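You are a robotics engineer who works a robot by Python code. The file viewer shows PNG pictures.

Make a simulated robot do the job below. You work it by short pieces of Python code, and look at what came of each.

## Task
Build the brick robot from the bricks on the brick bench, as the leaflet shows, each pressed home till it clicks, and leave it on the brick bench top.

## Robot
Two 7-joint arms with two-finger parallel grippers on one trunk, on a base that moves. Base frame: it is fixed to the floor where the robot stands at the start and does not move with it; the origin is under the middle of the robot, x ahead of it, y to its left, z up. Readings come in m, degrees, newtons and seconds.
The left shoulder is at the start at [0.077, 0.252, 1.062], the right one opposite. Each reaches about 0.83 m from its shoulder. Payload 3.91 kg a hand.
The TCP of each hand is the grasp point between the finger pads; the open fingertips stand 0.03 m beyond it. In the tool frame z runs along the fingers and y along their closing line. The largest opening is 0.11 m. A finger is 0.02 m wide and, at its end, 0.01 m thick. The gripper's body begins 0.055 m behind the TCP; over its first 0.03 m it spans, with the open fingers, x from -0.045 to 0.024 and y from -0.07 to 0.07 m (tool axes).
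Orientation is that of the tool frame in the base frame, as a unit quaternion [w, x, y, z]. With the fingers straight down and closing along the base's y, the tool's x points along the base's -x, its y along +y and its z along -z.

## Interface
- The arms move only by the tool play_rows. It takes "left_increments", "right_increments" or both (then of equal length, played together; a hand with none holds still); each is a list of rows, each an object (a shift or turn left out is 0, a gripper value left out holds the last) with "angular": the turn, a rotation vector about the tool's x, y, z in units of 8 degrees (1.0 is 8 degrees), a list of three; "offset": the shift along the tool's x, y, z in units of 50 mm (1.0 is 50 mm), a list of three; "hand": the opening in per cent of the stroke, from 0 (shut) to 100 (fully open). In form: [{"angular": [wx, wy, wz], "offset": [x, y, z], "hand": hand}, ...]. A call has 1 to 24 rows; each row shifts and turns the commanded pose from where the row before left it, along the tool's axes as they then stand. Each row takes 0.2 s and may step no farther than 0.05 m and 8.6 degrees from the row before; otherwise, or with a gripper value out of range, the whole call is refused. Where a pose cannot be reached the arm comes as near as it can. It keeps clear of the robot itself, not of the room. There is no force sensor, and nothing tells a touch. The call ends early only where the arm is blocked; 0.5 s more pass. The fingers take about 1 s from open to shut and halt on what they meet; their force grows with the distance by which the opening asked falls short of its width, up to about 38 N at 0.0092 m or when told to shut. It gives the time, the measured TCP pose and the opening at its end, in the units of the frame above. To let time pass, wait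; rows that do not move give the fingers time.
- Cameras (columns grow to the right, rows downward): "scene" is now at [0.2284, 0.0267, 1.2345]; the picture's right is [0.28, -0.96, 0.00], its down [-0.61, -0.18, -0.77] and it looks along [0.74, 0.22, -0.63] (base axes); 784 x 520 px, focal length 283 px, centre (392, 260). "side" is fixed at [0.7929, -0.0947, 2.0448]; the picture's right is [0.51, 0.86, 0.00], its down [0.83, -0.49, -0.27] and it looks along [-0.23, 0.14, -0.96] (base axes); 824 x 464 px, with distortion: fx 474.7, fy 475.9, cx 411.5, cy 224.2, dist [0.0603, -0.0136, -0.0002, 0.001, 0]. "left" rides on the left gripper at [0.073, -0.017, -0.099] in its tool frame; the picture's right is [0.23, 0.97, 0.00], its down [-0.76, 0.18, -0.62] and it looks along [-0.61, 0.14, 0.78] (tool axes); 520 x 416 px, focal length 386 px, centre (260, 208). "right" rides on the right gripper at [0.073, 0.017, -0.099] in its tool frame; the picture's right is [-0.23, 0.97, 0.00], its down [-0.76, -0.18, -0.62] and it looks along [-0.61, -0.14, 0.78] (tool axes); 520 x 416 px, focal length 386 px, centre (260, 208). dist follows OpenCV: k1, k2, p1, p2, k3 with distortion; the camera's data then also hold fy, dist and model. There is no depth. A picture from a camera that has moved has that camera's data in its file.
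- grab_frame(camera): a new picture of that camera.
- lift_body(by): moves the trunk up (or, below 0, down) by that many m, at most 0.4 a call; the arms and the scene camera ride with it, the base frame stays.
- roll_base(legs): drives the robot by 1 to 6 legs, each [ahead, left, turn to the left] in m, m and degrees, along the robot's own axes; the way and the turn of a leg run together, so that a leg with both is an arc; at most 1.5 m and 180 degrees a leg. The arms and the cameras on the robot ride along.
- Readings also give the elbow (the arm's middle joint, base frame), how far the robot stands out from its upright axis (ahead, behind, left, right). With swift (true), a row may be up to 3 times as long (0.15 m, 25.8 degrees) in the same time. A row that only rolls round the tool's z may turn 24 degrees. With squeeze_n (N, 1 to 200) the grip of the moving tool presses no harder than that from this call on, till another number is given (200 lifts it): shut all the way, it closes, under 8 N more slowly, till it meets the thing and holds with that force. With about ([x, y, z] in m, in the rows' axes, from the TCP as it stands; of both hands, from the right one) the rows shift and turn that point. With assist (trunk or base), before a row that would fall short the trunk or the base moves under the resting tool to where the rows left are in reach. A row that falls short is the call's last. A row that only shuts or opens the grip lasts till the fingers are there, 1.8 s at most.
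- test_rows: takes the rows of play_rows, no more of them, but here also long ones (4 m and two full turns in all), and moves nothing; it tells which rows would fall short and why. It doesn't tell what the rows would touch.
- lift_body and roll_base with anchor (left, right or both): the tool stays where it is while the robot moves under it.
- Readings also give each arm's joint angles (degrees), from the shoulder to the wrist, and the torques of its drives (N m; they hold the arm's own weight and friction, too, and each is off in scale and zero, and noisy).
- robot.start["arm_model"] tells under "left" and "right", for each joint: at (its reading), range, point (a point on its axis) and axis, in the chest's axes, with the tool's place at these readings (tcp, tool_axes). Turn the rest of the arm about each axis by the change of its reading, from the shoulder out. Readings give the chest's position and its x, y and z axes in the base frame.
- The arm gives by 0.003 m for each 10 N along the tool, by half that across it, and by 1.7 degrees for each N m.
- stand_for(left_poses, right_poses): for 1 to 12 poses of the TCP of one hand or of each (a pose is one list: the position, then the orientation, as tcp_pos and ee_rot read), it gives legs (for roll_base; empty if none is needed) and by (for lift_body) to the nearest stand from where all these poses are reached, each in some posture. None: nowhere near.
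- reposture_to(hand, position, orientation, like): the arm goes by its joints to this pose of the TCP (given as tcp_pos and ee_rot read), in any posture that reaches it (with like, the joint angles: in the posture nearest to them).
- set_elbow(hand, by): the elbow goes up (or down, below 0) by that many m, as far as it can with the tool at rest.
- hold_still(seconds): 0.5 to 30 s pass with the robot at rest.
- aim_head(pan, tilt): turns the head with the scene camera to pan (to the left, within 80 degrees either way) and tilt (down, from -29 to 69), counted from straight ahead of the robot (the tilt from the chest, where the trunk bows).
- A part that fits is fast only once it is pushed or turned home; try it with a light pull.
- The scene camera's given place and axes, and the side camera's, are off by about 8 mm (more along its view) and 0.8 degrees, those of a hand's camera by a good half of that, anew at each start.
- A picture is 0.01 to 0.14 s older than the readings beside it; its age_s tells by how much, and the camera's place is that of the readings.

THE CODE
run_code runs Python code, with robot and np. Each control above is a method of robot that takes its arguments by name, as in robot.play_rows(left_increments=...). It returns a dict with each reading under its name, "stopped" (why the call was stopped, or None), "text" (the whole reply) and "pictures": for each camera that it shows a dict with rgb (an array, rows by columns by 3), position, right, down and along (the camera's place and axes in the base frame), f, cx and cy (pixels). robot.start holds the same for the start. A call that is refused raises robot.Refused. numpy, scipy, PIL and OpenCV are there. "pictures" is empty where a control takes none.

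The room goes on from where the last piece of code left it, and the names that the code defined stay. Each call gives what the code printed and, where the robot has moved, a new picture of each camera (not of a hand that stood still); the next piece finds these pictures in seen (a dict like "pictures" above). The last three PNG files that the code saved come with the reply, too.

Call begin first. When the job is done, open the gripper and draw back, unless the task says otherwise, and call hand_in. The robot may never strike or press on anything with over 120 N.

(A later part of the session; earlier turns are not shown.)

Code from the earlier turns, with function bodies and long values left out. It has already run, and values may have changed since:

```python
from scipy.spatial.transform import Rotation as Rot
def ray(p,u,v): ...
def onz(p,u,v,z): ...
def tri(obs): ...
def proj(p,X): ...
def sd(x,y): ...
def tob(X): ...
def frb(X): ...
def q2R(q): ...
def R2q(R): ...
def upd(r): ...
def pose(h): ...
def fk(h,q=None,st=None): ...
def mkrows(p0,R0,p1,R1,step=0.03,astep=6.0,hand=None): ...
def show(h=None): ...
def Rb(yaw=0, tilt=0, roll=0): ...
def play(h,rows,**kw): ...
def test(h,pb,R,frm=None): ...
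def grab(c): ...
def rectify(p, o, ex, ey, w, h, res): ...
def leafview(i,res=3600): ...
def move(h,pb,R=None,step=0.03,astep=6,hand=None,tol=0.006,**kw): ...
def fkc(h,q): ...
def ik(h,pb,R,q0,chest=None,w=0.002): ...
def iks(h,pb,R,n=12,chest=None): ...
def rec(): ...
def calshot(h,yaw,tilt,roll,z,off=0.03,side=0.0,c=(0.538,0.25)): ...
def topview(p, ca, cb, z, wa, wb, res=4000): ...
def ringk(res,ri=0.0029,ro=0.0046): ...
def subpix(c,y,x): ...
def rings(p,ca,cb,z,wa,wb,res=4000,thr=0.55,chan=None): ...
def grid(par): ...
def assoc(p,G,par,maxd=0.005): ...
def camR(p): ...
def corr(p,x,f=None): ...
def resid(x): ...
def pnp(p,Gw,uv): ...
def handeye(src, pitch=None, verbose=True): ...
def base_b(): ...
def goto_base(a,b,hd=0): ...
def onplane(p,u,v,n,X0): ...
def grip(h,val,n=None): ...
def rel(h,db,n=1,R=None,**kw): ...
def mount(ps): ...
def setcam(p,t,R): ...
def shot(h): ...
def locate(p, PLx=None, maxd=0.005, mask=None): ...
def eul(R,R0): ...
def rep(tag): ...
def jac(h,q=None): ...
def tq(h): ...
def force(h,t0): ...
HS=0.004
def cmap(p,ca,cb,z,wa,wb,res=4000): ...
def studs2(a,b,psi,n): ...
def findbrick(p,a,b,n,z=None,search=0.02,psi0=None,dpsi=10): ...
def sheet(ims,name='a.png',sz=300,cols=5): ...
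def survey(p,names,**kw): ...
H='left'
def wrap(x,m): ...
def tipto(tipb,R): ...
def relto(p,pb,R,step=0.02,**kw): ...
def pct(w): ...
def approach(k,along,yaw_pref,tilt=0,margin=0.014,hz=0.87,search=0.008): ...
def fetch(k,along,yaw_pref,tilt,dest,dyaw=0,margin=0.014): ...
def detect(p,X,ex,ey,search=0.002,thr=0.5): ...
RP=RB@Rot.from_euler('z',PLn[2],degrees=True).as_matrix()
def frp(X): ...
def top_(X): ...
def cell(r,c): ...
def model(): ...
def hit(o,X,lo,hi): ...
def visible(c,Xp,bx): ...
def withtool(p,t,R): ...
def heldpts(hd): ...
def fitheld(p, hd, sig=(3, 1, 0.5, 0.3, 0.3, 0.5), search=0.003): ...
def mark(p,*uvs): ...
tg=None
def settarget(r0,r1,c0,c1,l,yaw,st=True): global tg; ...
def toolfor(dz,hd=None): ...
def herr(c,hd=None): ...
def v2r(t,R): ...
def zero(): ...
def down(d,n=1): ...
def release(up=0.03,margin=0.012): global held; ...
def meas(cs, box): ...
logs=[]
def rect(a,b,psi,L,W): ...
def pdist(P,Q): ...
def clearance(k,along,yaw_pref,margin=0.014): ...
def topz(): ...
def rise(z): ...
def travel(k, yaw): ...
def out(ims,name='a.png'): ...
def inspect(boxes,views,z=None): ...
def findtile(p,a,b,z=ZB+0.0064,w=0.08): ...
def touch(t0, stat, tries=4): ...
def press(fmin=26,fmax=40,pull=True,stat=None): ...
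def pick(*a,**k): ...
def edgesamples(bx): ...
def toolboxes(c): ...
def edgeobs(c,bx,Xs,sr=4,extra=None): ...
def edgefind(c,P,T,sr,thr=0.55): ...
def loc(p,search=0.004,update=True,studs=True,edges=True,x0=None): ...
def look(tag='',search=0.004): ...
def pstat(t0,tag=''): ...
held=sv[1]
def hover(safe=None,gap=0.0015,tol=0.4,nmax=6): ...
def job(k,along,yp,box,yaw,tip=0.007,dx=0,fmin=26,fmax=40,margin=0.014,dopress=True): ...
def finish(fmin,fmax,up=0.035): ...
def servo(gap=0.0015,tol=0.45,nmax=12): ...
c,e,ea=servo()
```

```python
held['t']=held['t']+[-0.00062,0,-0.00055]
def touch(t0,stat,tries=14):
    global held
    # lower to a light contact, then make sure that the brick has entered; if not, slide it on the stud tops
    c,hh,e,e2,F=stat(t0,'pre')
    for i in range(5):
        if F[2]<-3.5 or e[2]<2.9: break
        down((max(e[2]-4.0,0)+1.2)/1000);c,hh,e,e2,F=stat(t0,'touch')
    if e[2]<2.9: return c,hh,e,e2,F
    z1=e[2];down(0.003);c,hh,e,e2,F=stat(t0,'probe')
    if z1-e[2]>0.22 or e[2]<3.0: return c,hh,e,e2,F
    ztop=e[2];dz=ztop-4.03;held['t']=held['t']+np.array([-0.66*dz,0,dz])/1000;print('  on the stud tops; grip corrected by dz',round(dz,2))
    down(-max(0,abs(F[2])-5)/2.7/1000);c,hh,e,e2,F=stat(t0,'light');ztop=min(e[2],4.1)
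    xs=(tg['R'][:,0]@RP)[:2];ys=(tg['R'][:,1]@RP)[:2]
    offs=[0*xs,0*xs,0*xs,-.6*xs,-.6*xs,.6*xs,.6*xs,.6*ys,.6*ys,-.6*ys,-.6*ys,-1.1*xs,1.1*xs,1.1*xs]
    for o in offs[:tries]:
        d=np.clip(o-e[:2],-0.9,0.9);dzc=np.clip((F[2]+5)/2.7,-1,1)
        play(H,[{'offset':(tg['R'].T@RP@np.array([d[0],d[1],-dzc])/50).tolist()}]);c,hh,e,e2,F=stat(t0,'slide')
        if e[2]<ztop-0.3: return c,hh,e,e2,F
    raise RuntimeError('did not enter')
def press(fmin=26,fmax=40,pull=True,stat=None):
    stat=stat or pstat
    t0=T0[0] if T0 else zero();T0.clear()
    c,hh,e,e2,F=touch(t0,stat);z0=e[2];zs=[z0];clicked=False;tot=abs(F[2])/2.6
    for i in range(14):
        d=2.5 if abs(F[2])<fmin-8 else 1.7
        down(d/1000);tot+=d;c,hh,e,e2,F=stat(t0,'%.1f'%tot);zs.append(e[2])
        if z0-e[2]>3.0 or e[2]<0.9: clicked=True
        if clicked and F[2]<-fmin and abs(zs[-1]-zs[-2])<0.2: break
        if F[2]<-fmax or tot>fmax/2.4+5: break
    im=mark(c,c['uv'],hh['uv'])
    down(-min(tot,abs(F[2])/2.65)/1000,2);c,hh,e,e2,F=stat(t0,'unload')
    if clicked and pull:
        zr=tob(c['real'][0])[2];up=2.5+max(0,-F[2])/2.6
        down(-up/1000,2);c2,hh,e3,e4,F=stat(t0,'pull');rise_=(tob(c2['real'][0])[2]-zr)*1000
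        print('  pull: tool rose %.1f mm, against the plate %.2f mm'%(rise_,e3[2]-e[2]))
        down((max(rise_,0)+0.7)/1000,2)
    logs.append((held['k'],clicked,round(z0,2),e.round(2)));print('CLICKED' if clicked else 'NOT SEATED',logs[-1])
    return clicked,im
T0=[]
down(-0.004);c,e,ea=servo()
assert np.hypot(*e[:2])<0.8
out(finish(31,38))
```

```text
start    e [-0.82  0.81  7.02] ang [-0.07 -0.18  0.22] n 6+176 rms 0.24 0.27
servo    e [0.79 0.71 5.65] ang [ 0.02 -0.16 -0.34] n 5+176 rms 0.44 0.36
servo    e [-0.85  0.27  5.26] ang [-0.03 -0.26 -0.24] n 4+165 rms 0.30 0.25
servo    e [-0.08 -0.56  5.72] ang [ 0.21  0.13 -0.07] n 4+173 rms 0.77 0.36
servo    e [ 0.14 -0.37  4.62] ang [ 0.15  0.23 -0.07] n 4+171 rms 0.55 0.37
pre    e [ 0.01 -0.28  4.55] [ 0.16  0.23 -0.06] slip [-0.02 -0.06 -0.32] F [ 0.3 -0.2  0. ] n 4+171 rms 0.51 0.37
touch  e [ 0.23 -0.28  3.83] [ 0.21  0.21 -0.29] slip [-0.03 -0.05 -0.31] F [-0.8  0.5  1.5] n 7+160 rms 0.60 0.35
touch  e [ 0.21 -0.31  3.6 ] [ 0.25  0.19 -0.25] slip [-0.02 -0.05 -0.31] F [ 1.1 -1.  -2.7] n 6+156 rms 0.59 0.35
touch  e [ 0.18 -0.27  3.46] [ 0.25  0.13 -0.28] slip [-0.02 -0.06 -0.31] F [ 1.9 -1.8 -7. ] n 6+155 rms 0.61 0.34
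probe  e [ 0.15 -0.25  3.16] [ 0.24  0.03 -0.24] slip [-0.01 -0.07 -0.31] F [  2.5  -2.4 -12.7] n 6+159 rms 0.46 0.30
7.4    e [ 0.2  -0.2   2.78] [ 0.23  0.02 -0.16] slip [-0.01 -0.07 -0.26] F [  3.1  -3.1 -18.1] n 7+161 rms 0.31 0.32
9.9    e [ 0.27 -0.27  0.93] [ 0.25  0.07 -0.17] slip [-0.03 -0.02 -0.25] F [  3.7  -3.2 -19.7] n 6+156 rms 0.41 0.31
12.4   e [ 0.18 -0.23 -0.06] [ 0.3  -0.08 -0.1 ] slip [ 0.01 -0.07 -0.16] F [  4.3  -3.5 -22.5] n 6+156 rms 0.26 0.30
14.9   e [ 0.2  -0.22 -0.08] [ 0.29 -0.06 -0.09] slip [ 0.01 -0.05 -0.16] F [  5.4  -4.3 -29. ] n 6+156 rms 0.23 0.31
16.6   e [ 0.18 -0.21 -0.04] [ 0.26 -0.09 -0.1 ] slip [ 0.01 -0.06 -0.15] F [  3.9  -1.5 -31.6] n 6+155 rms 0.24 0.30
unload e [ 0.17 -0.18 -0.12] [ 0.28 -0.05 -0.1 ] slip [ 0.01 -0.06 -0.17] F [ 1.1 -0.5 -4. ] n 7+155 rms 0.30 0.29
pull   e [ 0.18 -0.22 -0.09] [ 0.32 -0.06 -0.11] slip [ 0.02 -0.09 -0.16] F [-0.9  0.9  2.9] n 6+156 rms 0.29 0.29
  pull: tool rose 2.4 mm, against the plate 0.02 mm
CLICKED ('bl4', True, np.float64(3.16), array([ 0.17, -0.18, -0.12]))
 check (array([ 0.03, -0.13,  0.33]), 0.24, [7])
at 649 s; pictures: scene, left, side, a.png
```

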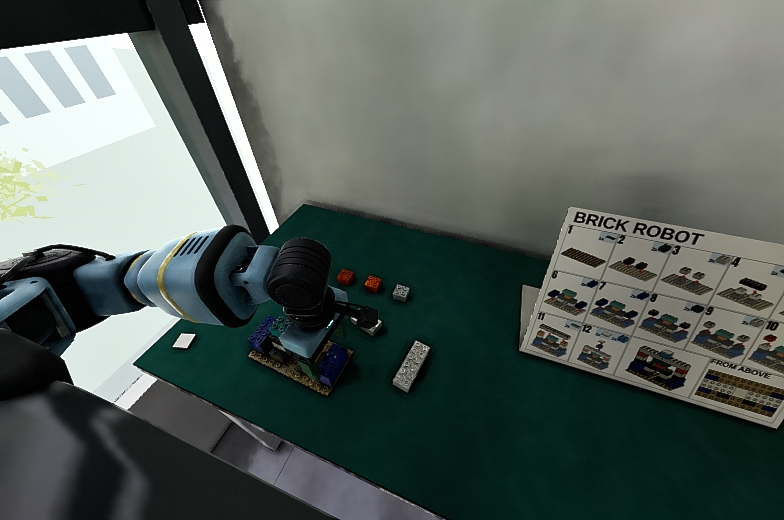

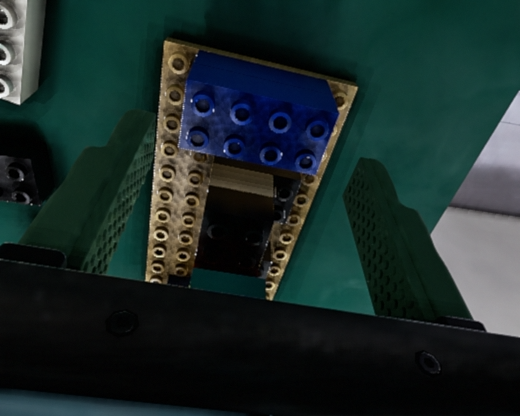

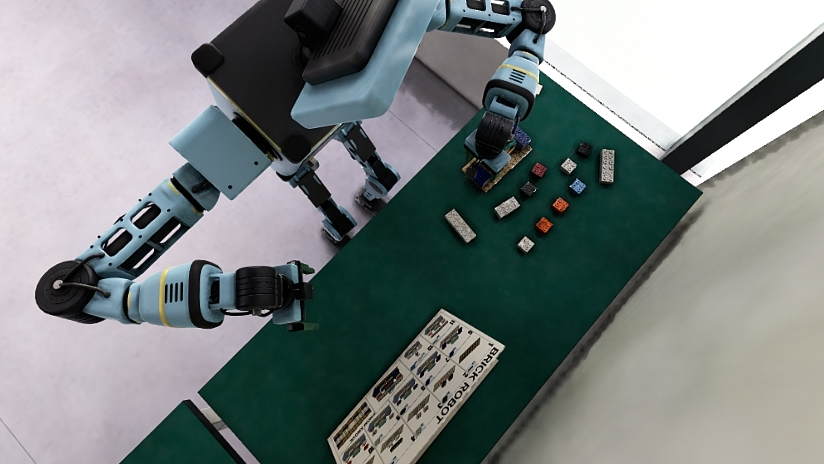

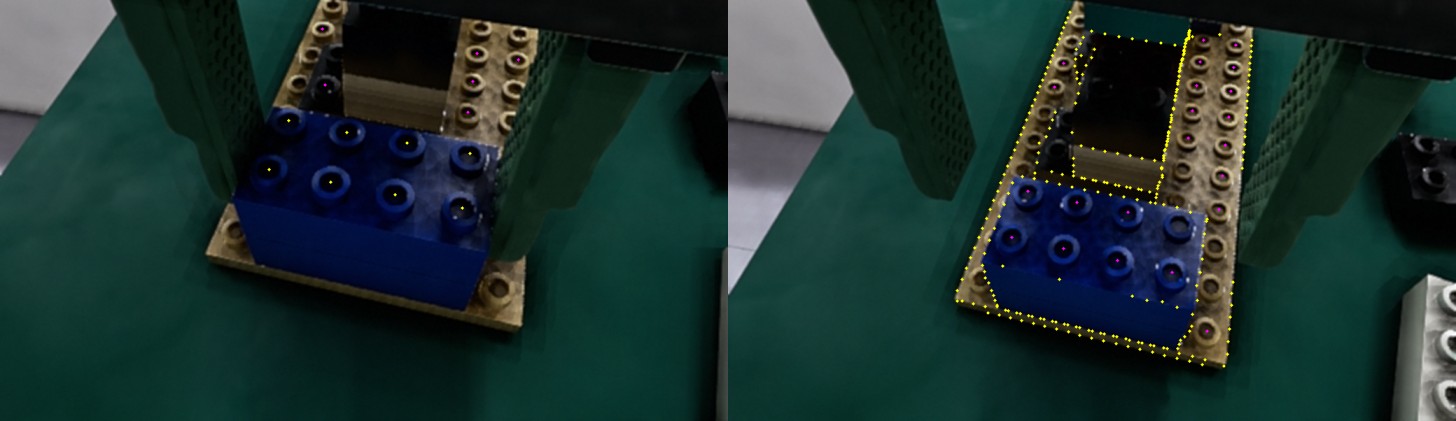

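```python
out(job('k22a','long',0,(2,3,0,1,3),-90,fmin=24,fmax=36));show('left')
out(job('k22b','long',-90,(2,3,10,11,3),90,fmin=24,fmax=36),'b.png');show('left')
```

```text
== k22a yaw 13 clearance g2 16.3
k22a seen d(mm) 0.9 0.2 dpsi -0.5 score 0.42 0.36
 grasp err [ 0.6  0.1 -0.7] opening 0.0303
 held [ 0.    0.1  14.33] [0.   0.04 0.  ] None None
 held [-1.24  0.32 14.22] [-0.01  0.02  0.07] 3 0.3227966433428971
 held [-1.13  0.27 14.35] [-0.    0.04  0.05] 2 0.314317195877798
top      e [-0.71 -0.61 80.31] ang [-0.17 -0.1   0.14] n 18+164 rms 0.16 0.43
high     e [ 1.4   0.15 17.69] ang [-0.05  0.22  0.25] n 3+137 rms 0.46 0.32
start    e [-0.5  -0.7   6.44] ang [-0.08  0.24 -0.24] n 3+120 rms 0.48 0.32
servo    e [ 0.41 -0.39  5.46] ang [-0.07  0.3  -0.28] n 3+120 rms 0.52 0.33
servo    e [ 0.01 -0.15  5.34] ang [ 0.11 -0.16  0.16] n 3+119 rms 0.66 0.31
pre    e [-0.88 -0.27  5.3 ] [ 0.07 -0.03  0.05] slip [ 0.03  0.03 -0.47] F [ 0.2 -0.3 -0.1] n 3+117 rms 0.52 0.31
touch  e [0.26 0.07 3.36] [ 0.05 -0.04  0.04] slip [-0.04  0.05 -0.54] F [ 0.1 -0.2 -0.3] n 3+110 rms 0.44 0.34
touch  e [0.2  0.04 3.02] [ 0.11 -0.14 -0.  ] slip [ 0.01  0.04 -0.55] F [ 1.2 -0.4 -3. ] n 4+109 rms 0.48 0.33
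touch  e [0.21 0.03 2.71] [ 0.12 -0.12 -0.02] slip [ 0.01  0.05 -0.55] F [ 1.1 -0.4 -4.9] n 4+109 rms 0.44 0.34
4.4    e [ 0.12 -0.04  2.32] [ 0.17 -0.32 -0.03] slip [ 0.05  0.05 -0.58] F [-0.1 -1.5 -9.1] n 4+109 rms 0.50 0.34
6.9    e [ 0.27  0.02 -0.36] [ 0.1  -0.14  0.03] slip [ 0.02  0.12 -0.04] F [ 1.9 -1.1 -9.9] n 3+109 rms 0.34 0.38
9.4    e [ 0.31  0.03 -0.43] [ 0.05 -0.07  0.01] slip [ 0.03  0.12 -0.04] F [  3.5  -1.4 -15.3] n 3+109 rms 0.35 0.39
11.9   e [ 0.32  0.04 -0.46] [ 0.01 -0.   -0.01] slip [ 0.04  0.12 -0.04] F [  4.5  -2.1 -21.1] n 3+109 rms 0.38 0.35
13.6   e [ 0.4   0.02 -0.46] [ 0.07  0.09 -0.  ] slip [ 0.05  0.12 -0.04] F [  5.9  -4.4 -25.9] n 3+108 rms 0.38 0.36
unload e [ 0.35  0.07 -0.39] [0.01 0.07 0.01] slip [ 0.03  0.08 -0.03] F [ 1.2 -0.6 -3.5] n 3+109 rms 0.40 0.37
pull   e [ 0.43  0.32 -0.41] [-0.65  0.31 -0.11] slip [ 0.02  0.12 -0.04] F [-0.2  0.1  2.6] n 3+109 rms 0.39 0.32
  pull: tool rose 2.4 mm, against the plate -0.02 mm
CLICKED ('k22a', True, np.float64(2.71), array([ 0.35,  0.07, -0.39]))
 check (array([ 0.49,  0.12, -0.7 ]), 0.37, [4])
left tcp(b) [0.5442 0.3383 0.8974] z [ 0.008  0.003 -1.   ] x [0.06  0.998 0.003] open 0.0445 q [82.0, 75.9, -72.6, 121.8, 77.0, -83.2, -48.2] elb [0.306 0.533 1.132]
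chest [ 0.1958 -0.0351  1.1838] t 674.4 stopped None
== k22b yaw -89 clearance red 35.7
k22b seen d(mm) 1.0 0.4 dpsi -0.9 score 0.57 0.54
 grasp err [ 0.7  0.4 -0.5] opening 0.0303
 held [ 0.    0.1  12.98] [0.   0.43 0.  ] None None
 held [-0.27  0.1  12.98] [-0.    0.4   0.02] 4 0.4959174984891461
 held [-0.17  0.11 13.03] [ 0.01  0.43 -0.03] 2 0.538490579417256
top      e [ 1.5  -3.18 82.47] ang [ 0.26 -0.22  0.02] n 19+105 rms 0.18 0.35
high     e [-1.75 -1.46 17.25] ang [-0.06 -0.47 -0.15] n 2+140 rms 0.25 0.35
start    e [0.21 0.36 6.88] ang [ 0.25  0.05 -0.12] n 2+124 rms 0.17 0.33
servo    e [0.72 0.24 5.49] ang [0.2  0.28 0.39] n 4+127 rms 0.19 0.38
servo    e [0.28 0.34 5.37] ang [-0.05 -0.13  0.05] n 2+125 rms 0.15 0.35
servo    e [0.75 0.22 6.44] ang [-0.04  0.04  0.02] n 2+128 rms 0.27 0.39
servo    e [0.28 0.19 6.13] ang [-0.02 -0.01  0.07] n 2+127 rms 0.18 0.35
pre    e [0.32 0.12 6.03] [-0.03  0.07  0.1 ] slip [-0.53 -0.03 -0.23] F [-0.2  0.3  0.3] n 2+127 rms 0.22 0.34
touch  e [-0.03 -0.26  3.33] [-0.12  0.1  -0.07] slip [-0.51 -0.07 -0.24] F [ 0.5  0.4 -1.8] n 4+119 rms 0.19 0.39
touch  e [-0.1  -0.22  3.11] [-0.22  0.   -0.12] slip [-0.49 -0.09 -0.24] F [-2.7  1.8 -3.7] n 3+116 rms 0.19 0.35
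probe  e [-0.31 -0.2   1.32] [-0.25 -0.24 -0.09] slip [-0.49 -0.09 -0.19] F [-2.1  1.3 -6.7] n 2+112 rms 0.14 0.38
5.1    e [ 0.03 -0.3  -0.18] [-0.17  0.02  0.05] slip [-0.48 -0.12 -0.32] F [ 0.9  1.3 -9.7] n 2+110 rms 0.29 0.38
7.6    e [-0.09 -0.31 -0.22] [-0.12 -0.13  0.03] slip [-0.48 -0.14 -0.34] F [  1.7   0.4 -15.2] n 2+109 rms 0.37 0.37
10.1   e [ 0.02 -0.34 -0.51] [ 0.08 -0.21 -0.03] slip [-0.48 -0.1  -0.31] F [  2.8  -1.8 -20.5] n 2+110 rms 0.27 0.35
11.8   e [-0.15 -0.38 -0.38] [ 0.08 -0.36 -0.03] slip [-0.52 -0.08 -0.27] F [  5.   -2.7 -25.4] n 2+112 rms 0.22 0.35
unload e [ 0.01 -0.32 -0.38] [ 0.03 -0.12  0.01] slip [-0.49 -0.12 -0.33] F [ 1.  -0.2 -2.3] n 2+110 rms 0.39 0.37
pull   e [-0.36  2.96 -0.4 ] [-0.68 -0.47  0.2 ] slip [-0.51 -0.09 -0.26] F [-1.4  1.5  2.7] n 1+78 rms 0.10 0.30
  pull: tool rose 1.9 mm, against the plate -0.03 mm
CLICKED ('k22b', True, np.float64(1.32), array([ 0.01, -0.32, -0.38]))
 check (array([-0.24, -0.31,  0.82]), 0.06, [2])
left tcp(b) [0.5358 0.1789 0.8961] z [-0.005  0.007 -1.   ] x [-0.06  -0.998 -0.006] open 0.0444 q [77.7, 50.3, -67.4, 127.3, 69.5, -98.9, 157.3] elb [0.409 0.457 1.051]
chest [ 0.197  -0.0341  1.1832] t 701.4 stopped None
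at 701 s; pictures: scene, left, side, a.png, b.png
```

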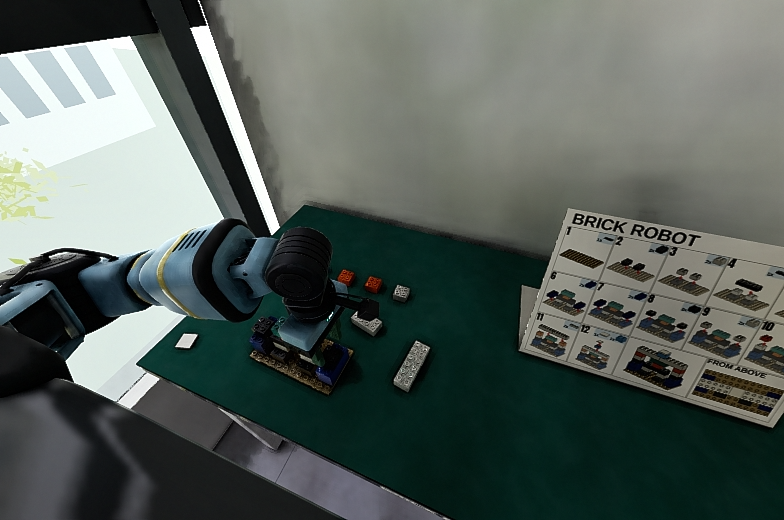

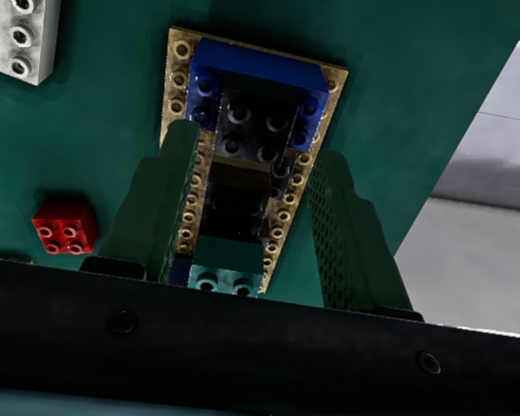

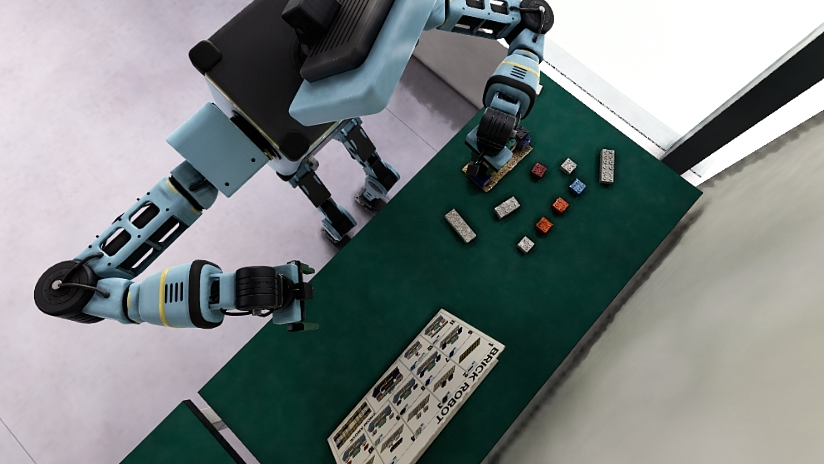

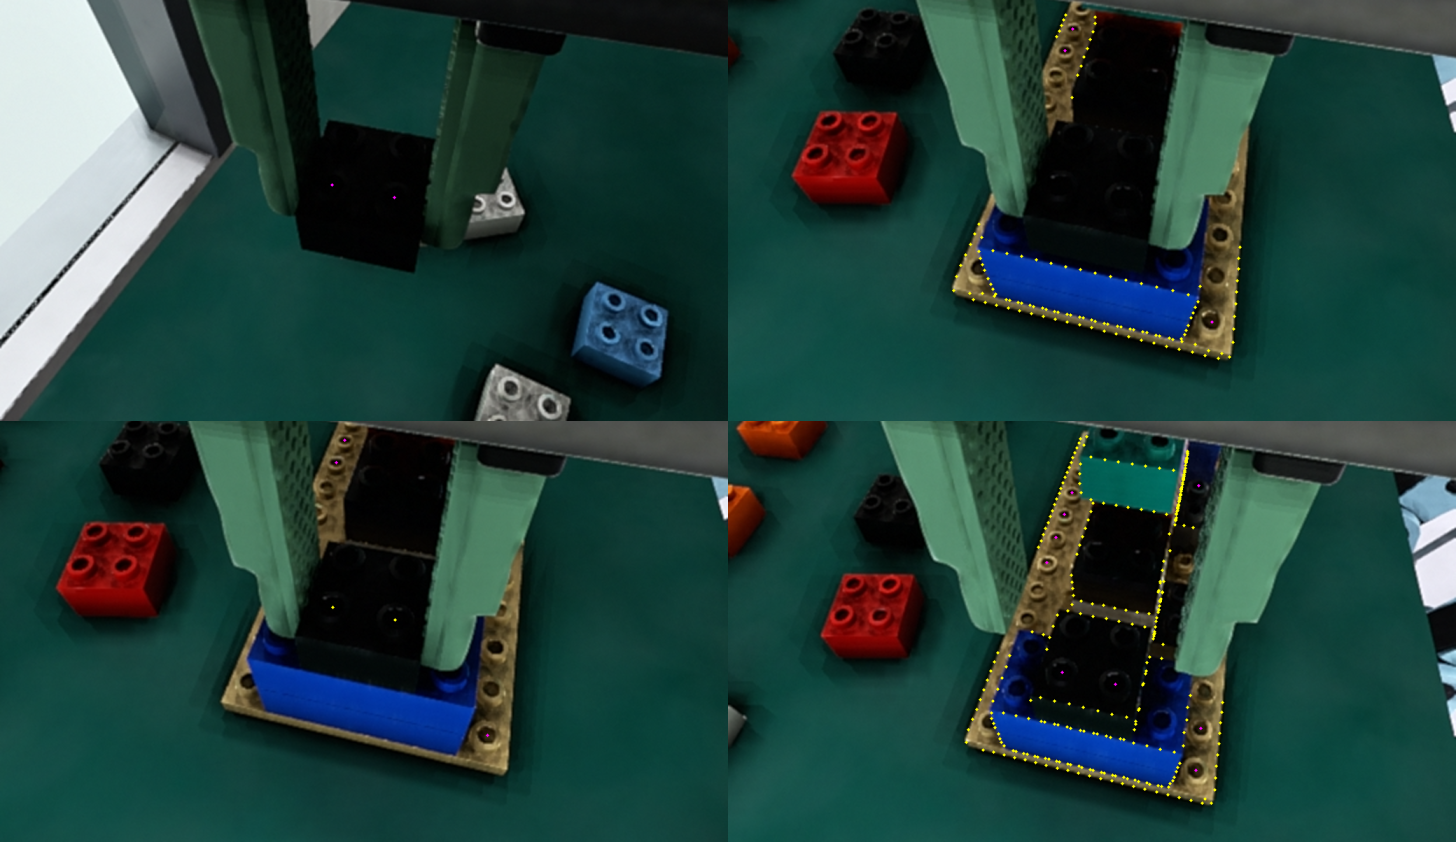

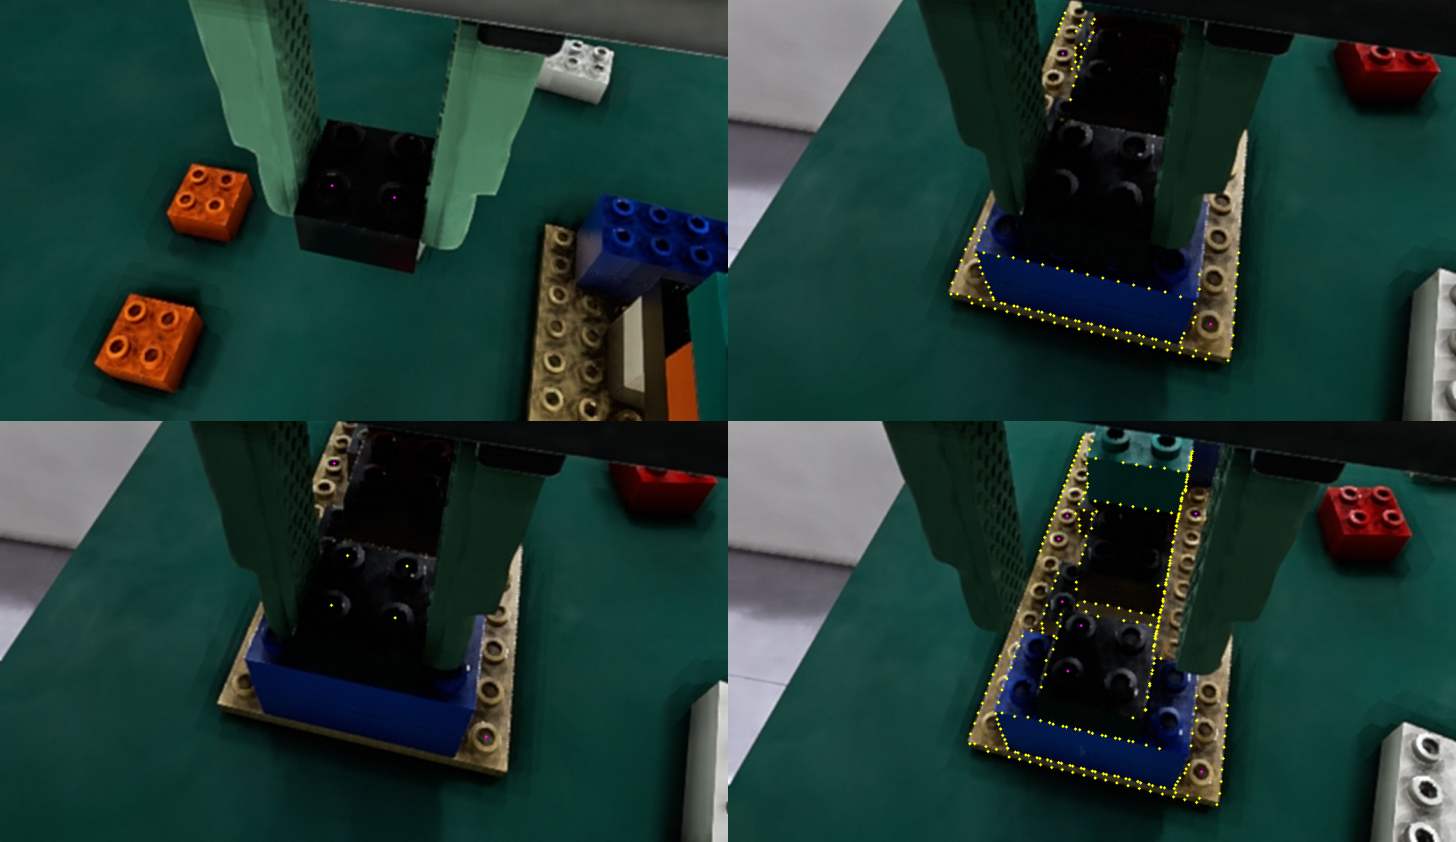

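```python
def finish(fmin,fmax,up=0.035,pull=False):
    ok,im=press(fmin,fmax,pull)
    if not ok: out([im]);raise RuntimeError('not seated')
    release(up);c=loc(shot(H));print(' check',meas([c],tg['box']));return [im,mark(c,c['uv'],c['euv'])]
out(job('g2','long',0,(2,3,0,1,4),-90,tip=0.006,fmin=24,fmax=36));show('left')
out(job('g3','long',0,(2,3,10,11,4),90,tip=0.006,fmin=24,fmax=36),'b.png');show('left')
```

```text
== g2 yaw 0 clearance red 31.4
g2 seen d(mm) 1.4 -0.6 dpsi -0.0 score 0.72 0.68
 grasp err [-0.3 -0.6  0.1] opening 0.0306
 held [ 0.   0.1 12.5] [0.   0.06 0.  ] None None
 held [-0.04  0.26 12.47] [ 0.01  0.05 -0.02] 3 0.49685237857432263
 held [ 0.1   0.25 12.47] [-0.    0.04  0.07] 4 0.5507933770464207
top      e [ 0.4  -0.28 61.94] ang [-0.65  0.05 -0.28] n 14+166 rms 0.34 0.52
high     e [ 0.37 -0.14 18.09] ang [-0.38  0.29 -0.11] n 3+161 rms 0.66 0.31
start    e [1.16 0.06 7.05] ang [-0.09 -0.14 -0.09] n 4+161 rms 0.71 0.26
servo    e [-0.22  0.08  5.82] ang [-0.09 -0.15 -0.11] n 3+157 rms 0.55 0.28
pre    e [-0.21  0.19  5.94] [-0.07 -0.13 -0.11] slip [-0.27  0.1  -0.16] F [-0.  -0.2 -0.1] n 3+158 rms 0.39 0.25
touch  e [0.16 0.65 3.5 ] [-0.15 -0.12 -0.14] slip [-0.28  0.11 -0.15] F [-0.1 -1.1 -2.7] n 1+143 rms 0.60 0.27
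touch  e [0.13 0.6  3.29] [-0.1  -0.15 -0.14] slip [-0.27  0.11 -0.15] F [ 1.3 -1.  -6.8] n 3+145 rms 0.35 0.26
probe  e [0.14 0.52 1.79] [-0.   -0.39 -0.12] slip [-0.29  0.12 -0.13] F [-2.6 -1.3 -6.9] n 3+148 rms 0.54 0.26
5.2    e [0.12 0.64 0.13] [-0.09 -0.41 -0.11] slip [-0.28  0.13 -0.13] F [ -0.9  -0.5 -11.6] n 3+145 rms 0.50 0.28
7.7    e [0.22 0.67 0.06] [-0.07 -0.17 -0.13] slip [-0.27  0.13 -0.17] F [  2.5  -2.  -17.2] n 2+143 rms 0.56 0.30
9.4    e [ 0.26  0.63 -0.01] [-0.05 -0.15 -0.12] slip [-0.27  0.12 -0.16] F [  2.3  -0.2 -20.7] n 3+143 rms 0.50 0.28
11.1   e [ 0.29  0.57 -0.05] [ 0.   -0.14 -0.13] slip [-0.27  0.12 -0.18] F [  3.7  -2.6 -23.4] n 3+141 rms 0.48 0.25
12.8   e [ 0.23  0.56 -0.07] [-0.   -0.17 -0.1 ] slip [-0.27  0.12 -0.18] F [  4.3  -3.6 -27.4] n 3+142 rms 0.48 0.28
unload e [0.23 0.68 0.02] [-0.11 -0.15 -0.14] slip [-0.28  0.12 -0.16] F [-1.9  1.5 -3. ] n 3+142 rms 0.53 0.28
CLICKED ('g2', True, np.float64(1.79), array([0.23, 0.68, 0.02]))
 check (array([ 0.27, -0.24, -0.66]), 0.08, [4])
left tcp(b) [0.5441 0.3391 0.9135] z [ 0.006  0.002 -1.   ] x [0.054 0.999 0.002] open 0.0445 q [81.2, 76.5, -68.1, 123.0, 78.8, -86.0, -48.0] elb [0.308 0.536 1.128]
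chest [ 0.1965 -0.0348  1.1817] t 724.8 stopped None
== g3 yaw 0 clearance o3 21.2
g3 seen d(mm) 0.0 -0.5 dpsi -0.9 score 0.69 0.63
 grasp err [ 0.1 -0.2 -0.1] opening 0.0306
 held [ 0.    0.1  12.72] [0.   0.13 0.  ] None None
 held [-0.5   0.55 12.65] [-0.    0.1   0.11] 4 0.6223996359103919
 held [-0.42  0.59 12.63] [-0.    0.1   0.14] 4 0.8027134120409974
top      e [-2.02 -1.29 61.83] ang [-0.25 -0.32 -0.08] n 13+145 rms 0.18 0.41
high     e [ 0.42 -1.64 18.11] ang [ 0.23 -0.46 -0.16] n 3+159 rms 0.16 0.35
start    e [0.52 0.25 6.3 ] ang [0.18 0.1  0.33] n 3+147 rms 0.12 0.27
servo    e [0.15 0.24 6.02] ang [0.25 0.05 0.21] n 3+145 rms 0.20 0.30
pre    e [0.19 0.16 6.14] [0.22 0.04 0.22] slip [-0.33 -0.08 -0.54] F [ 0.  0. -0.] n 3+144 rms 0.15 0.30
touch  e [-0.24 -0.08  3.47] [ 0.25 -0.2   0.18] slip [-0.32 -0.07 -0.53] F [-1.8  0.5 -2. ] n 2+141 rms 0.13 0.32
touch  e [-0.67  0.02  2.66] [0.25 0.1  0.12] slip [-0.33 -0.07 -0.53] F [ 2.2  0.1 -3.5] n 3+147 rms 0.19 0.34
3.8    e [-0.68  0.06  2.11] [0.2  0.1  0.14] slip [-0.32 -0.07 -0.54] F [ 3.3 -0.7 -8.1] n 2+150 rms 0.20 0.33
6.3    e [-0.56  0.1  -0.99] [0.18 0.23 0.15] slip [-0.32 -0.07 -0.48] F [ 2.7 -0.2 -6.9] n 2+144 rms 0.21 0.32
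8.8    e [-0.73  0.08 -0.95] [0.19 0.12 0.14] slip [-0.33 -0.06 -0.5 ] F [  4.8  -3.9 -13.4] n 2+144 rms 0.19 0.31
11.3   e [-0.66  0.08 -0.98] [0.19 0.16 0.14] slip [-0.32 -0.06 -0.48] F [  4.7  -2.5 -18.2] n 2+144 rms 0.20 0.32
13.0   e [-0.7   0.09 -0.99] [0.19 0.14 0.13] slip [-0.32 -0.07 -0.49] F [  4.8  -2.4 -22.3] n 2+143 rms 0.20 0.30
14.7   e [-0.74  0.08 -1.02] [0.2  0.1  0.11] slip [-0.33 -0.06 -0.48] F [  5.7  -3.2 -27.1] n 2+142 rms 0.19 0.29
unload e [-0.65  0.1  -0.95] [0.17 0.19 0.12] slip [-0.33 -0.06 -0.5 ] F [0.1 1.3 0. ] n 2+143 rms 0.22 0.31
CLICKED ('g3', True, np.float64(2.66), array([-0.65,  0.1 , -0.95]))
 check (array([-0.35, -0.06,  0.19]), 0.06, [4])
left tcp(b) [0.5379 0.1786 0.9121] z [-0.01   0.003 -1.   ] x [-0.054 -0.999 -0.003] open 0.0448 q [81.1, 50.7, -67.8, 127.5, 72.9, -99.5, 158.2] elb [0.417 0.459 1.06 ]
chest [ 0.1971 -0.0357  1.1836] t 746.5 stopped None
at 746 s; pictures: scene, left, side, a.png, b.png
```

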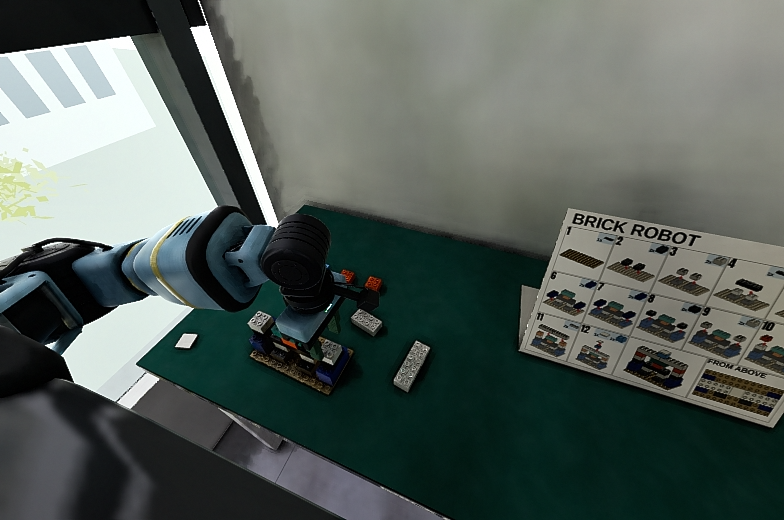

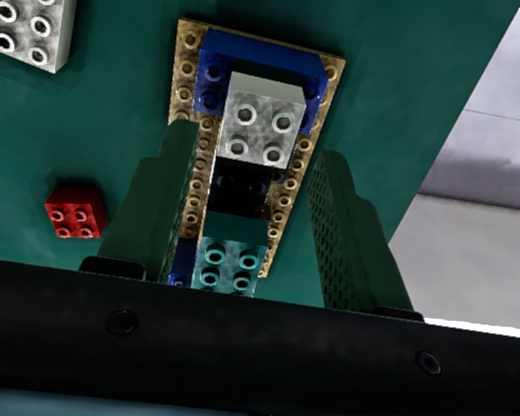

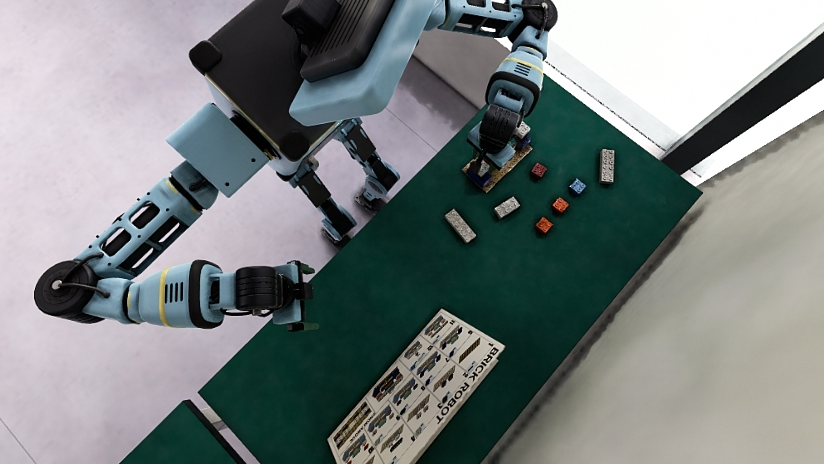

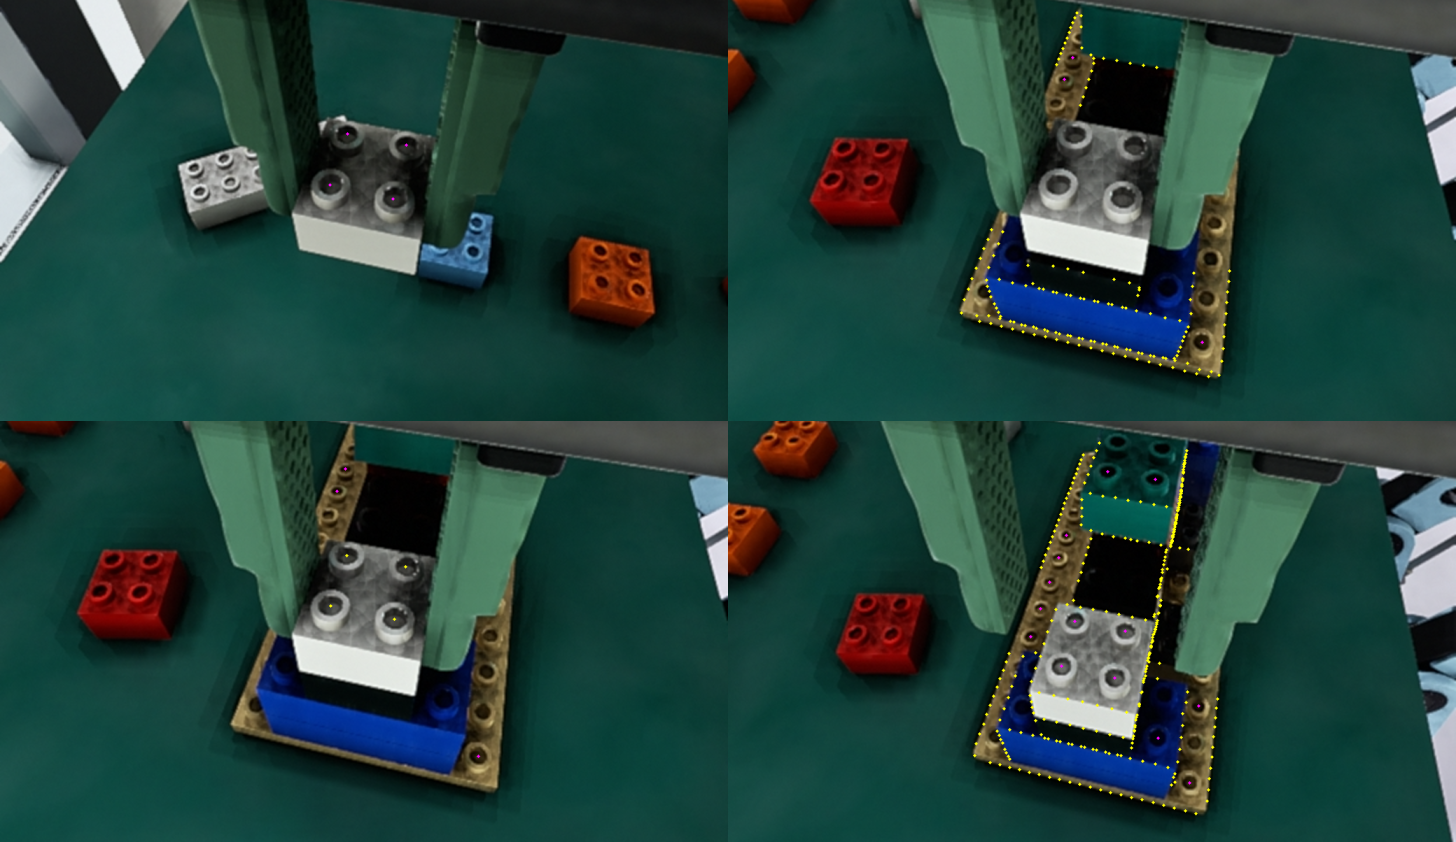

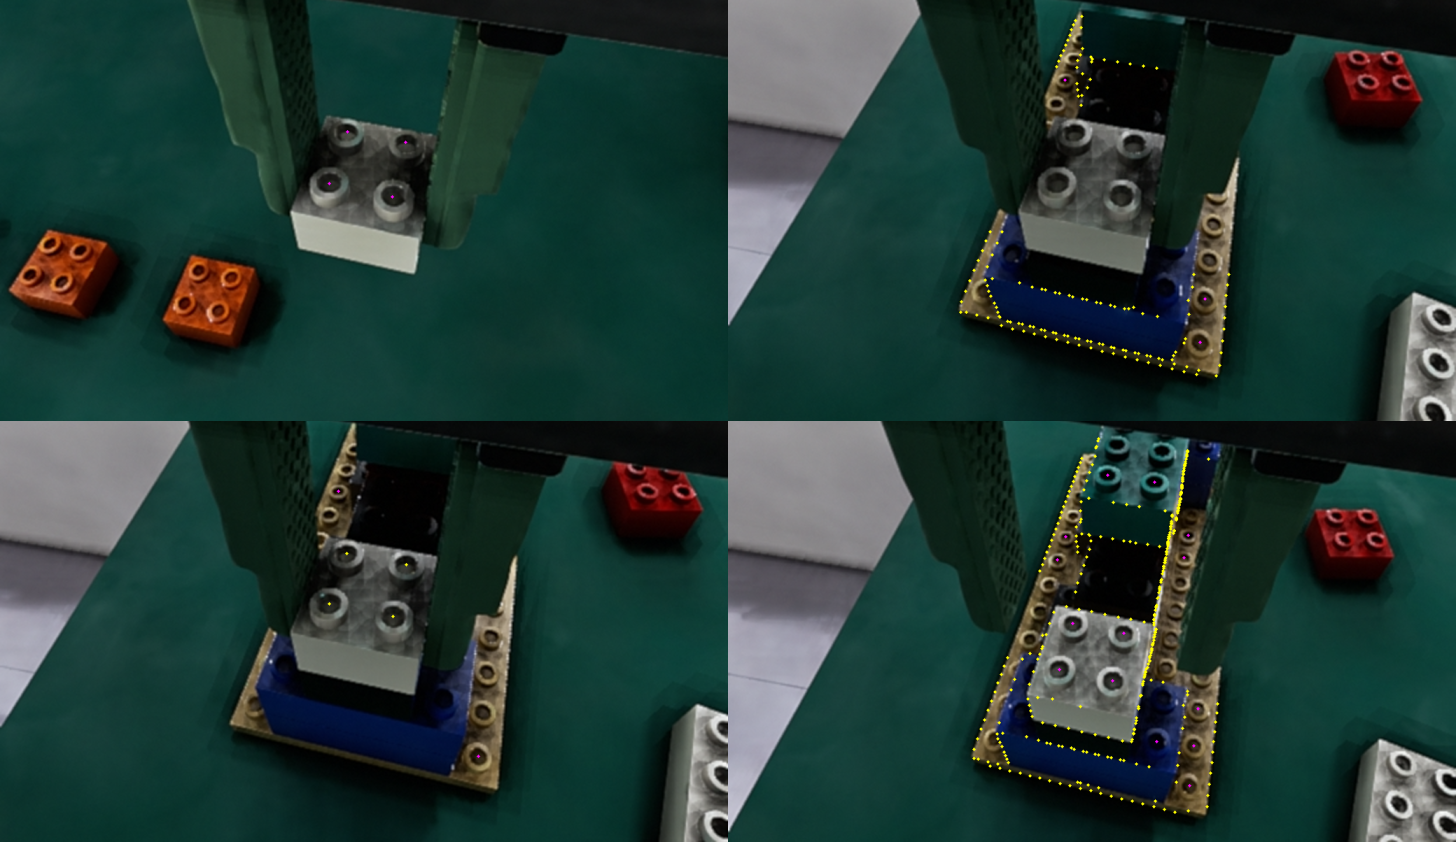

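```python
out(job('o2','long',0,(2,3,0,1,5),-90,tip=0.006,fmin=24,fmax=36));show('left')
out(job('o3','long',0,(2,3,10,11,5),90,tip=0.006,fmin=24,fmax=36),'b.png');show('left')
```

```text
== o2 yaw 0 clearance o3 22.2
o2 seen d(mm) -1.9 -0.1 dpsi 0.0 score 0.73 0.69
 grasp err [0.6 0.3 0.6] opening 0.0304
 held [ 0.    0.1  13.05] [-0.   -0.07  0.  ] None None
 held [ 0.79  0.23 13.01] [ 0.   -0.1   0.07] 4 0.5328761186451338
 held [ 0.91  0.18 12.99] [-0.   -0.1   0.12] 4 0.6418225451510645
top      e [ 0.29 -0.59 42.96] ang [ 0.03  0.12 -0.2 ] n 14+188 rms 0.31 0.39
high     e [ 0.07  0.65 16.94] ang [-0.06  0.32 -0.08] n 10+166 rms 0.35 0.32
start    e [ 0.23 -0.01  7.46] ang [ 0.13 -0.12 -0.04] n 8+166 rms 0.42 0.29
servo    e [0.08 0.22 5.35] ang [ 0.1  -0.11 -0.05] n 8+160 rms 0.43 0.25
pre    e [0.1  0.14 5.52] [ 0.12 -0.14 -0.06] slip [-0.2   0.04 -0.75] F [-0.1  0.1 -0.2] n 7+161 rms 0.45 0.26
touch  e [-0.12  0.16  3.37] [ 0.21 -0.21 -0.07] slip [-0.21  0.05 -0.73] F [ 0.4 -0.3 -0.9] n 7+160 rms 0.36 0.33
touch  e [-0.01  0.04  2.96] [ 0.35 -0.13 -0.02] slip [-0.23  0.05 -0.64] F [ 2.2 -1.9 -5.8] n 7+151 rms 0.45 0.24
probe  e [-0.03 -0.    2.64] [ 0.49 -0.18 -0.02] slip [-0.21  0.06 -0.56] F [ 2.4 -2.8 -9.9] n 7+162 rms 0.39 0.37
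6.3    e [ 0.05  0.08 -0.02] [ 0.48 -0.13  0.01] slip [-0.22  0.06 -0.56] F [  2.9  -3.  -11. ] n 5+170 rms 0.41 0.44
8.8    e [ 0.05  0.07 -0.16] [ 0.35 -0.16  0.02] slip [-0.2   0.05 -0.65] F [  2.8  -2.  -16.7] n 5+169 rms 0.37 0.41
10.5   e [ 0.02  0.07 -0.16] [ 0.33 -0.16  0.01] slip [-0.19  0.05 -0.66] F [ -0.6  -2.1 -17.2] n 5+172 rms 0.39 0.41
12.2   e [ 0.04  0.14 -0.18] [ 0.22 -0.09  0.02] slip [-0.19  0.05 -0.61] F [  3.3  -2.5 -23. ] n 5+172 rms 0.40 0.43
13.9   e [ 0.04  0.1  -0.23] [ 0.28 -0.11  0.02] slip [-0.21  0.05 -0.62] F [  0.6  -3.3 -24.9] n 5+174 rms 0.42 0.41
unload e [ 0.04  0.13 -0.24] [ 0.23 -0.18  0.02] slip [-0.23  0.04 -0.74] F [-2.6 -1.  -3.8] n 5+174 rms 0.38 0.41
CLICKED ('o2', True, np.float64(2.64), array([ 0.04,  0.13, -0.24]))
 check (array([0.14, 0.15, 0.12]), 0.09, [4])
left tcp(b) [0.5451 0.3371 0.9329] z [ 0.     0.003 -1.   ] x [0.051 0.999 0.003] open 0.0447 q [86.6, 76.4, -70.7, 123.3, 81.4, -88.2, -47.4] elb [0.31  0.535 1.134]
chest [ 0.1958 -0.0341  1.1823] t 768.6 stopped None
== o3 yaw 1 clearance g24 72.0
o3 seen d(mm) 0.1 1.1 dpsi -0.8 score 0.72 0.69
 grasp err [ 0.4 -0.4 -0.3] opening 0.0304
 held [ 0.    0.1  12.34] [-0.   -0.15  0.  ] None None
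 held [ 0.42  0.2  12.31] [ 0.   -0.18  0.05] 4 0.4643685426586299
 held [ 0.52  0.19 12.27] [ 0.   -0.18  0.1 ] 4 0.5245434419196469
top      e [ 0.67  0.7  42.68] ang [-0.1  -0.13  0.06] n 11+203 rms 0.29 0.45
high     e [ 0.6  -2.08 18.78] ang [ 0.39 -0.29  0.04] n 8+167 rms 0.15 0.38
start    e [-0.75  0.32  6.96] ang [ 0.27  0.12 -0.06] n 6+194 rms 0.19 0.37
servo    e [0.37 0.36 5.77] ang [-0.28 -0.09 -0.  ] n 7+176 rms 0.23 0.34
servo    e [0.59 0.33 5.71] ang [-0.26 -0.01 -0.02] n 7+174 rms 0.16 0.36
servo    e [0.44 0.25 4.78] ang [-0.25 -0.12  0.01] n 7+178 rms 0.27 0.32
servo    e [-0.28 -0.52  5.81] ang [ 0.2   0.05 -0.1 ] n 6+183 rms 0.28 0.35
servo    e [-0.45 -0.36  5.76] ang [ 0.23  0.05 -0.04] n 6+182 rms 0.25 0.35
servo    e [-0.31 -0.43  5.8 ] ang [ 0.25  0.09 -0.08] n 5+175 rms 0.24 0.34
servo    e [-0.44 -0.02  5.72] ang [-0.21 -0.16  0.01] n 7+181 rms 0.27 0.36
servo    e [0.56 0.36 5.69] ang [-0.28 -0.01 -0.04] n 7+177 rms 0.18 0.36
servo    e [ 0.15 -1.14  5.86] ang [ 0.14 -0.04 -0.07] n 6+183 rms 0.40 0.34
servo    e [0.16 0.18 4.93] ang [ 0.22  0.07 -0.02] n 6+178 rms 0.19 0.33
pre    e [-0.03  0.17  4.94] [ 0.21  0.04 -0.03] slip [-0.38  0.07 -0.45] F [-0.1 -0.   0.2] n 6+181 rms 0.26 0.35
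touch  e [0.09 0.15 4.85] [ 0.19  0.02 -0.04] slip [-0.37  0.07 -0.44] F [ 0.   0.6 -4.6] n 6+179 rms 0.19 0.35
probe  e [-0.08  0.18  4.77] [ 0.01 -0.28 -0.04] slip [-0.39  0.06 -0.43] F [  0.6  -0.1 -10.9] n 7+182 rms 0.34 0.35
  on the stud tops; grip corrected by dz 0.74
light  e [-0.    0.7   4.04] [ 0.   -0.16 -0.06] slip [-0.37 -0.01 -0.65] F [ 3.3 -0.3 -6.4] n 7+178 rms 0.28 0.34
slide  e [0.16 0.65 4.14] [ 0.03  0.   -0.12] slip [-0.37 -0.   -0.66] F [ 0.1 -0.5 -3.2] n 7+184 rms 0.29 0.33
slide  e [-0.12 -0.13  3.05] [ 0.18  0.12 -0.17] slip [-0.37 -0.01 -0.67] F [-0.9 -2.4 -2.8] n 7+182 rms 0.22 0.32
3.6    e [-0.21 -0.1   2.92] [ 0.17  0.02 -0.21] slip [-0.36 -0.01 -0.64] F [ 1.  -0.5 -7.3] n 7+187 rms 0.26 0.35
6.1    e [-0.49 -0.16  0.28] [ 0.17 -0.15 -0.17] slip [-0.36 -0.01 -0.62] F [-0.  -0.4 -7.5] n 2+181 rms 0.16 0.31
8.6    e [-0.41 -0.12 -0.06] [ 0.07 -0.3  -0.17] slip [-0.37 -0.01 -0.74] F [  0.6  -1.2 -14. ] n 3+176 rms 0.22 0.31
11.1   e [-0.44 -0.05 -0.07] [-0.1  -0.34 -0.16] slip [-0.37 -0.01 -0.7 ] F [  0.6   0.8 -17.2] n 3+180 rms 0.23 0.35
12.8   e [-0.47 -0.09 -0.05] [-0.08 -0.4  -0.14] slip [-0.38 -0.01 -0.68] F [  2.1  -2.5 -22.8] n 3+179 rms 0.16 0.35
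14.5   e [-0.48 -0.13 -0.1 ] [-0.02 -0.37 -0.16] slip [-0.37 -0.02 -0.71] F [  3.4  -2.6 -25.9] n 3+178 rms 0.21 0.35
unload e [-0.41 -0.13  0.03] [-0.05 -0.33 -0.16] slip [-0.38 -0.01 -0.68] F [-2.2  0.  -3.5] n 3+181 rms 0.17 0.34
CLICKED ('o3', True, np.float64(3.05), array([-0.41, -0.13,  0.03]))
 check (array([-0.49, -0.44,  0.71]), 0.09, [4])
left tcp(b) [0.5375 0.1802 0.9303] z [-0.01  -0.007 -1.   ] x [-0.05  -0.999  0.007] open 0.0442 q [80.6, 50.4, -63.9, 128.5, 75.0, -102.2, 158.6] elb [0.414 0.458 1.063]
chest [ 0.1959 -0.0359  1.1832] t 796.1 stopped None
at 796 s; pictures: scene, left, side, a.png, b.png
```

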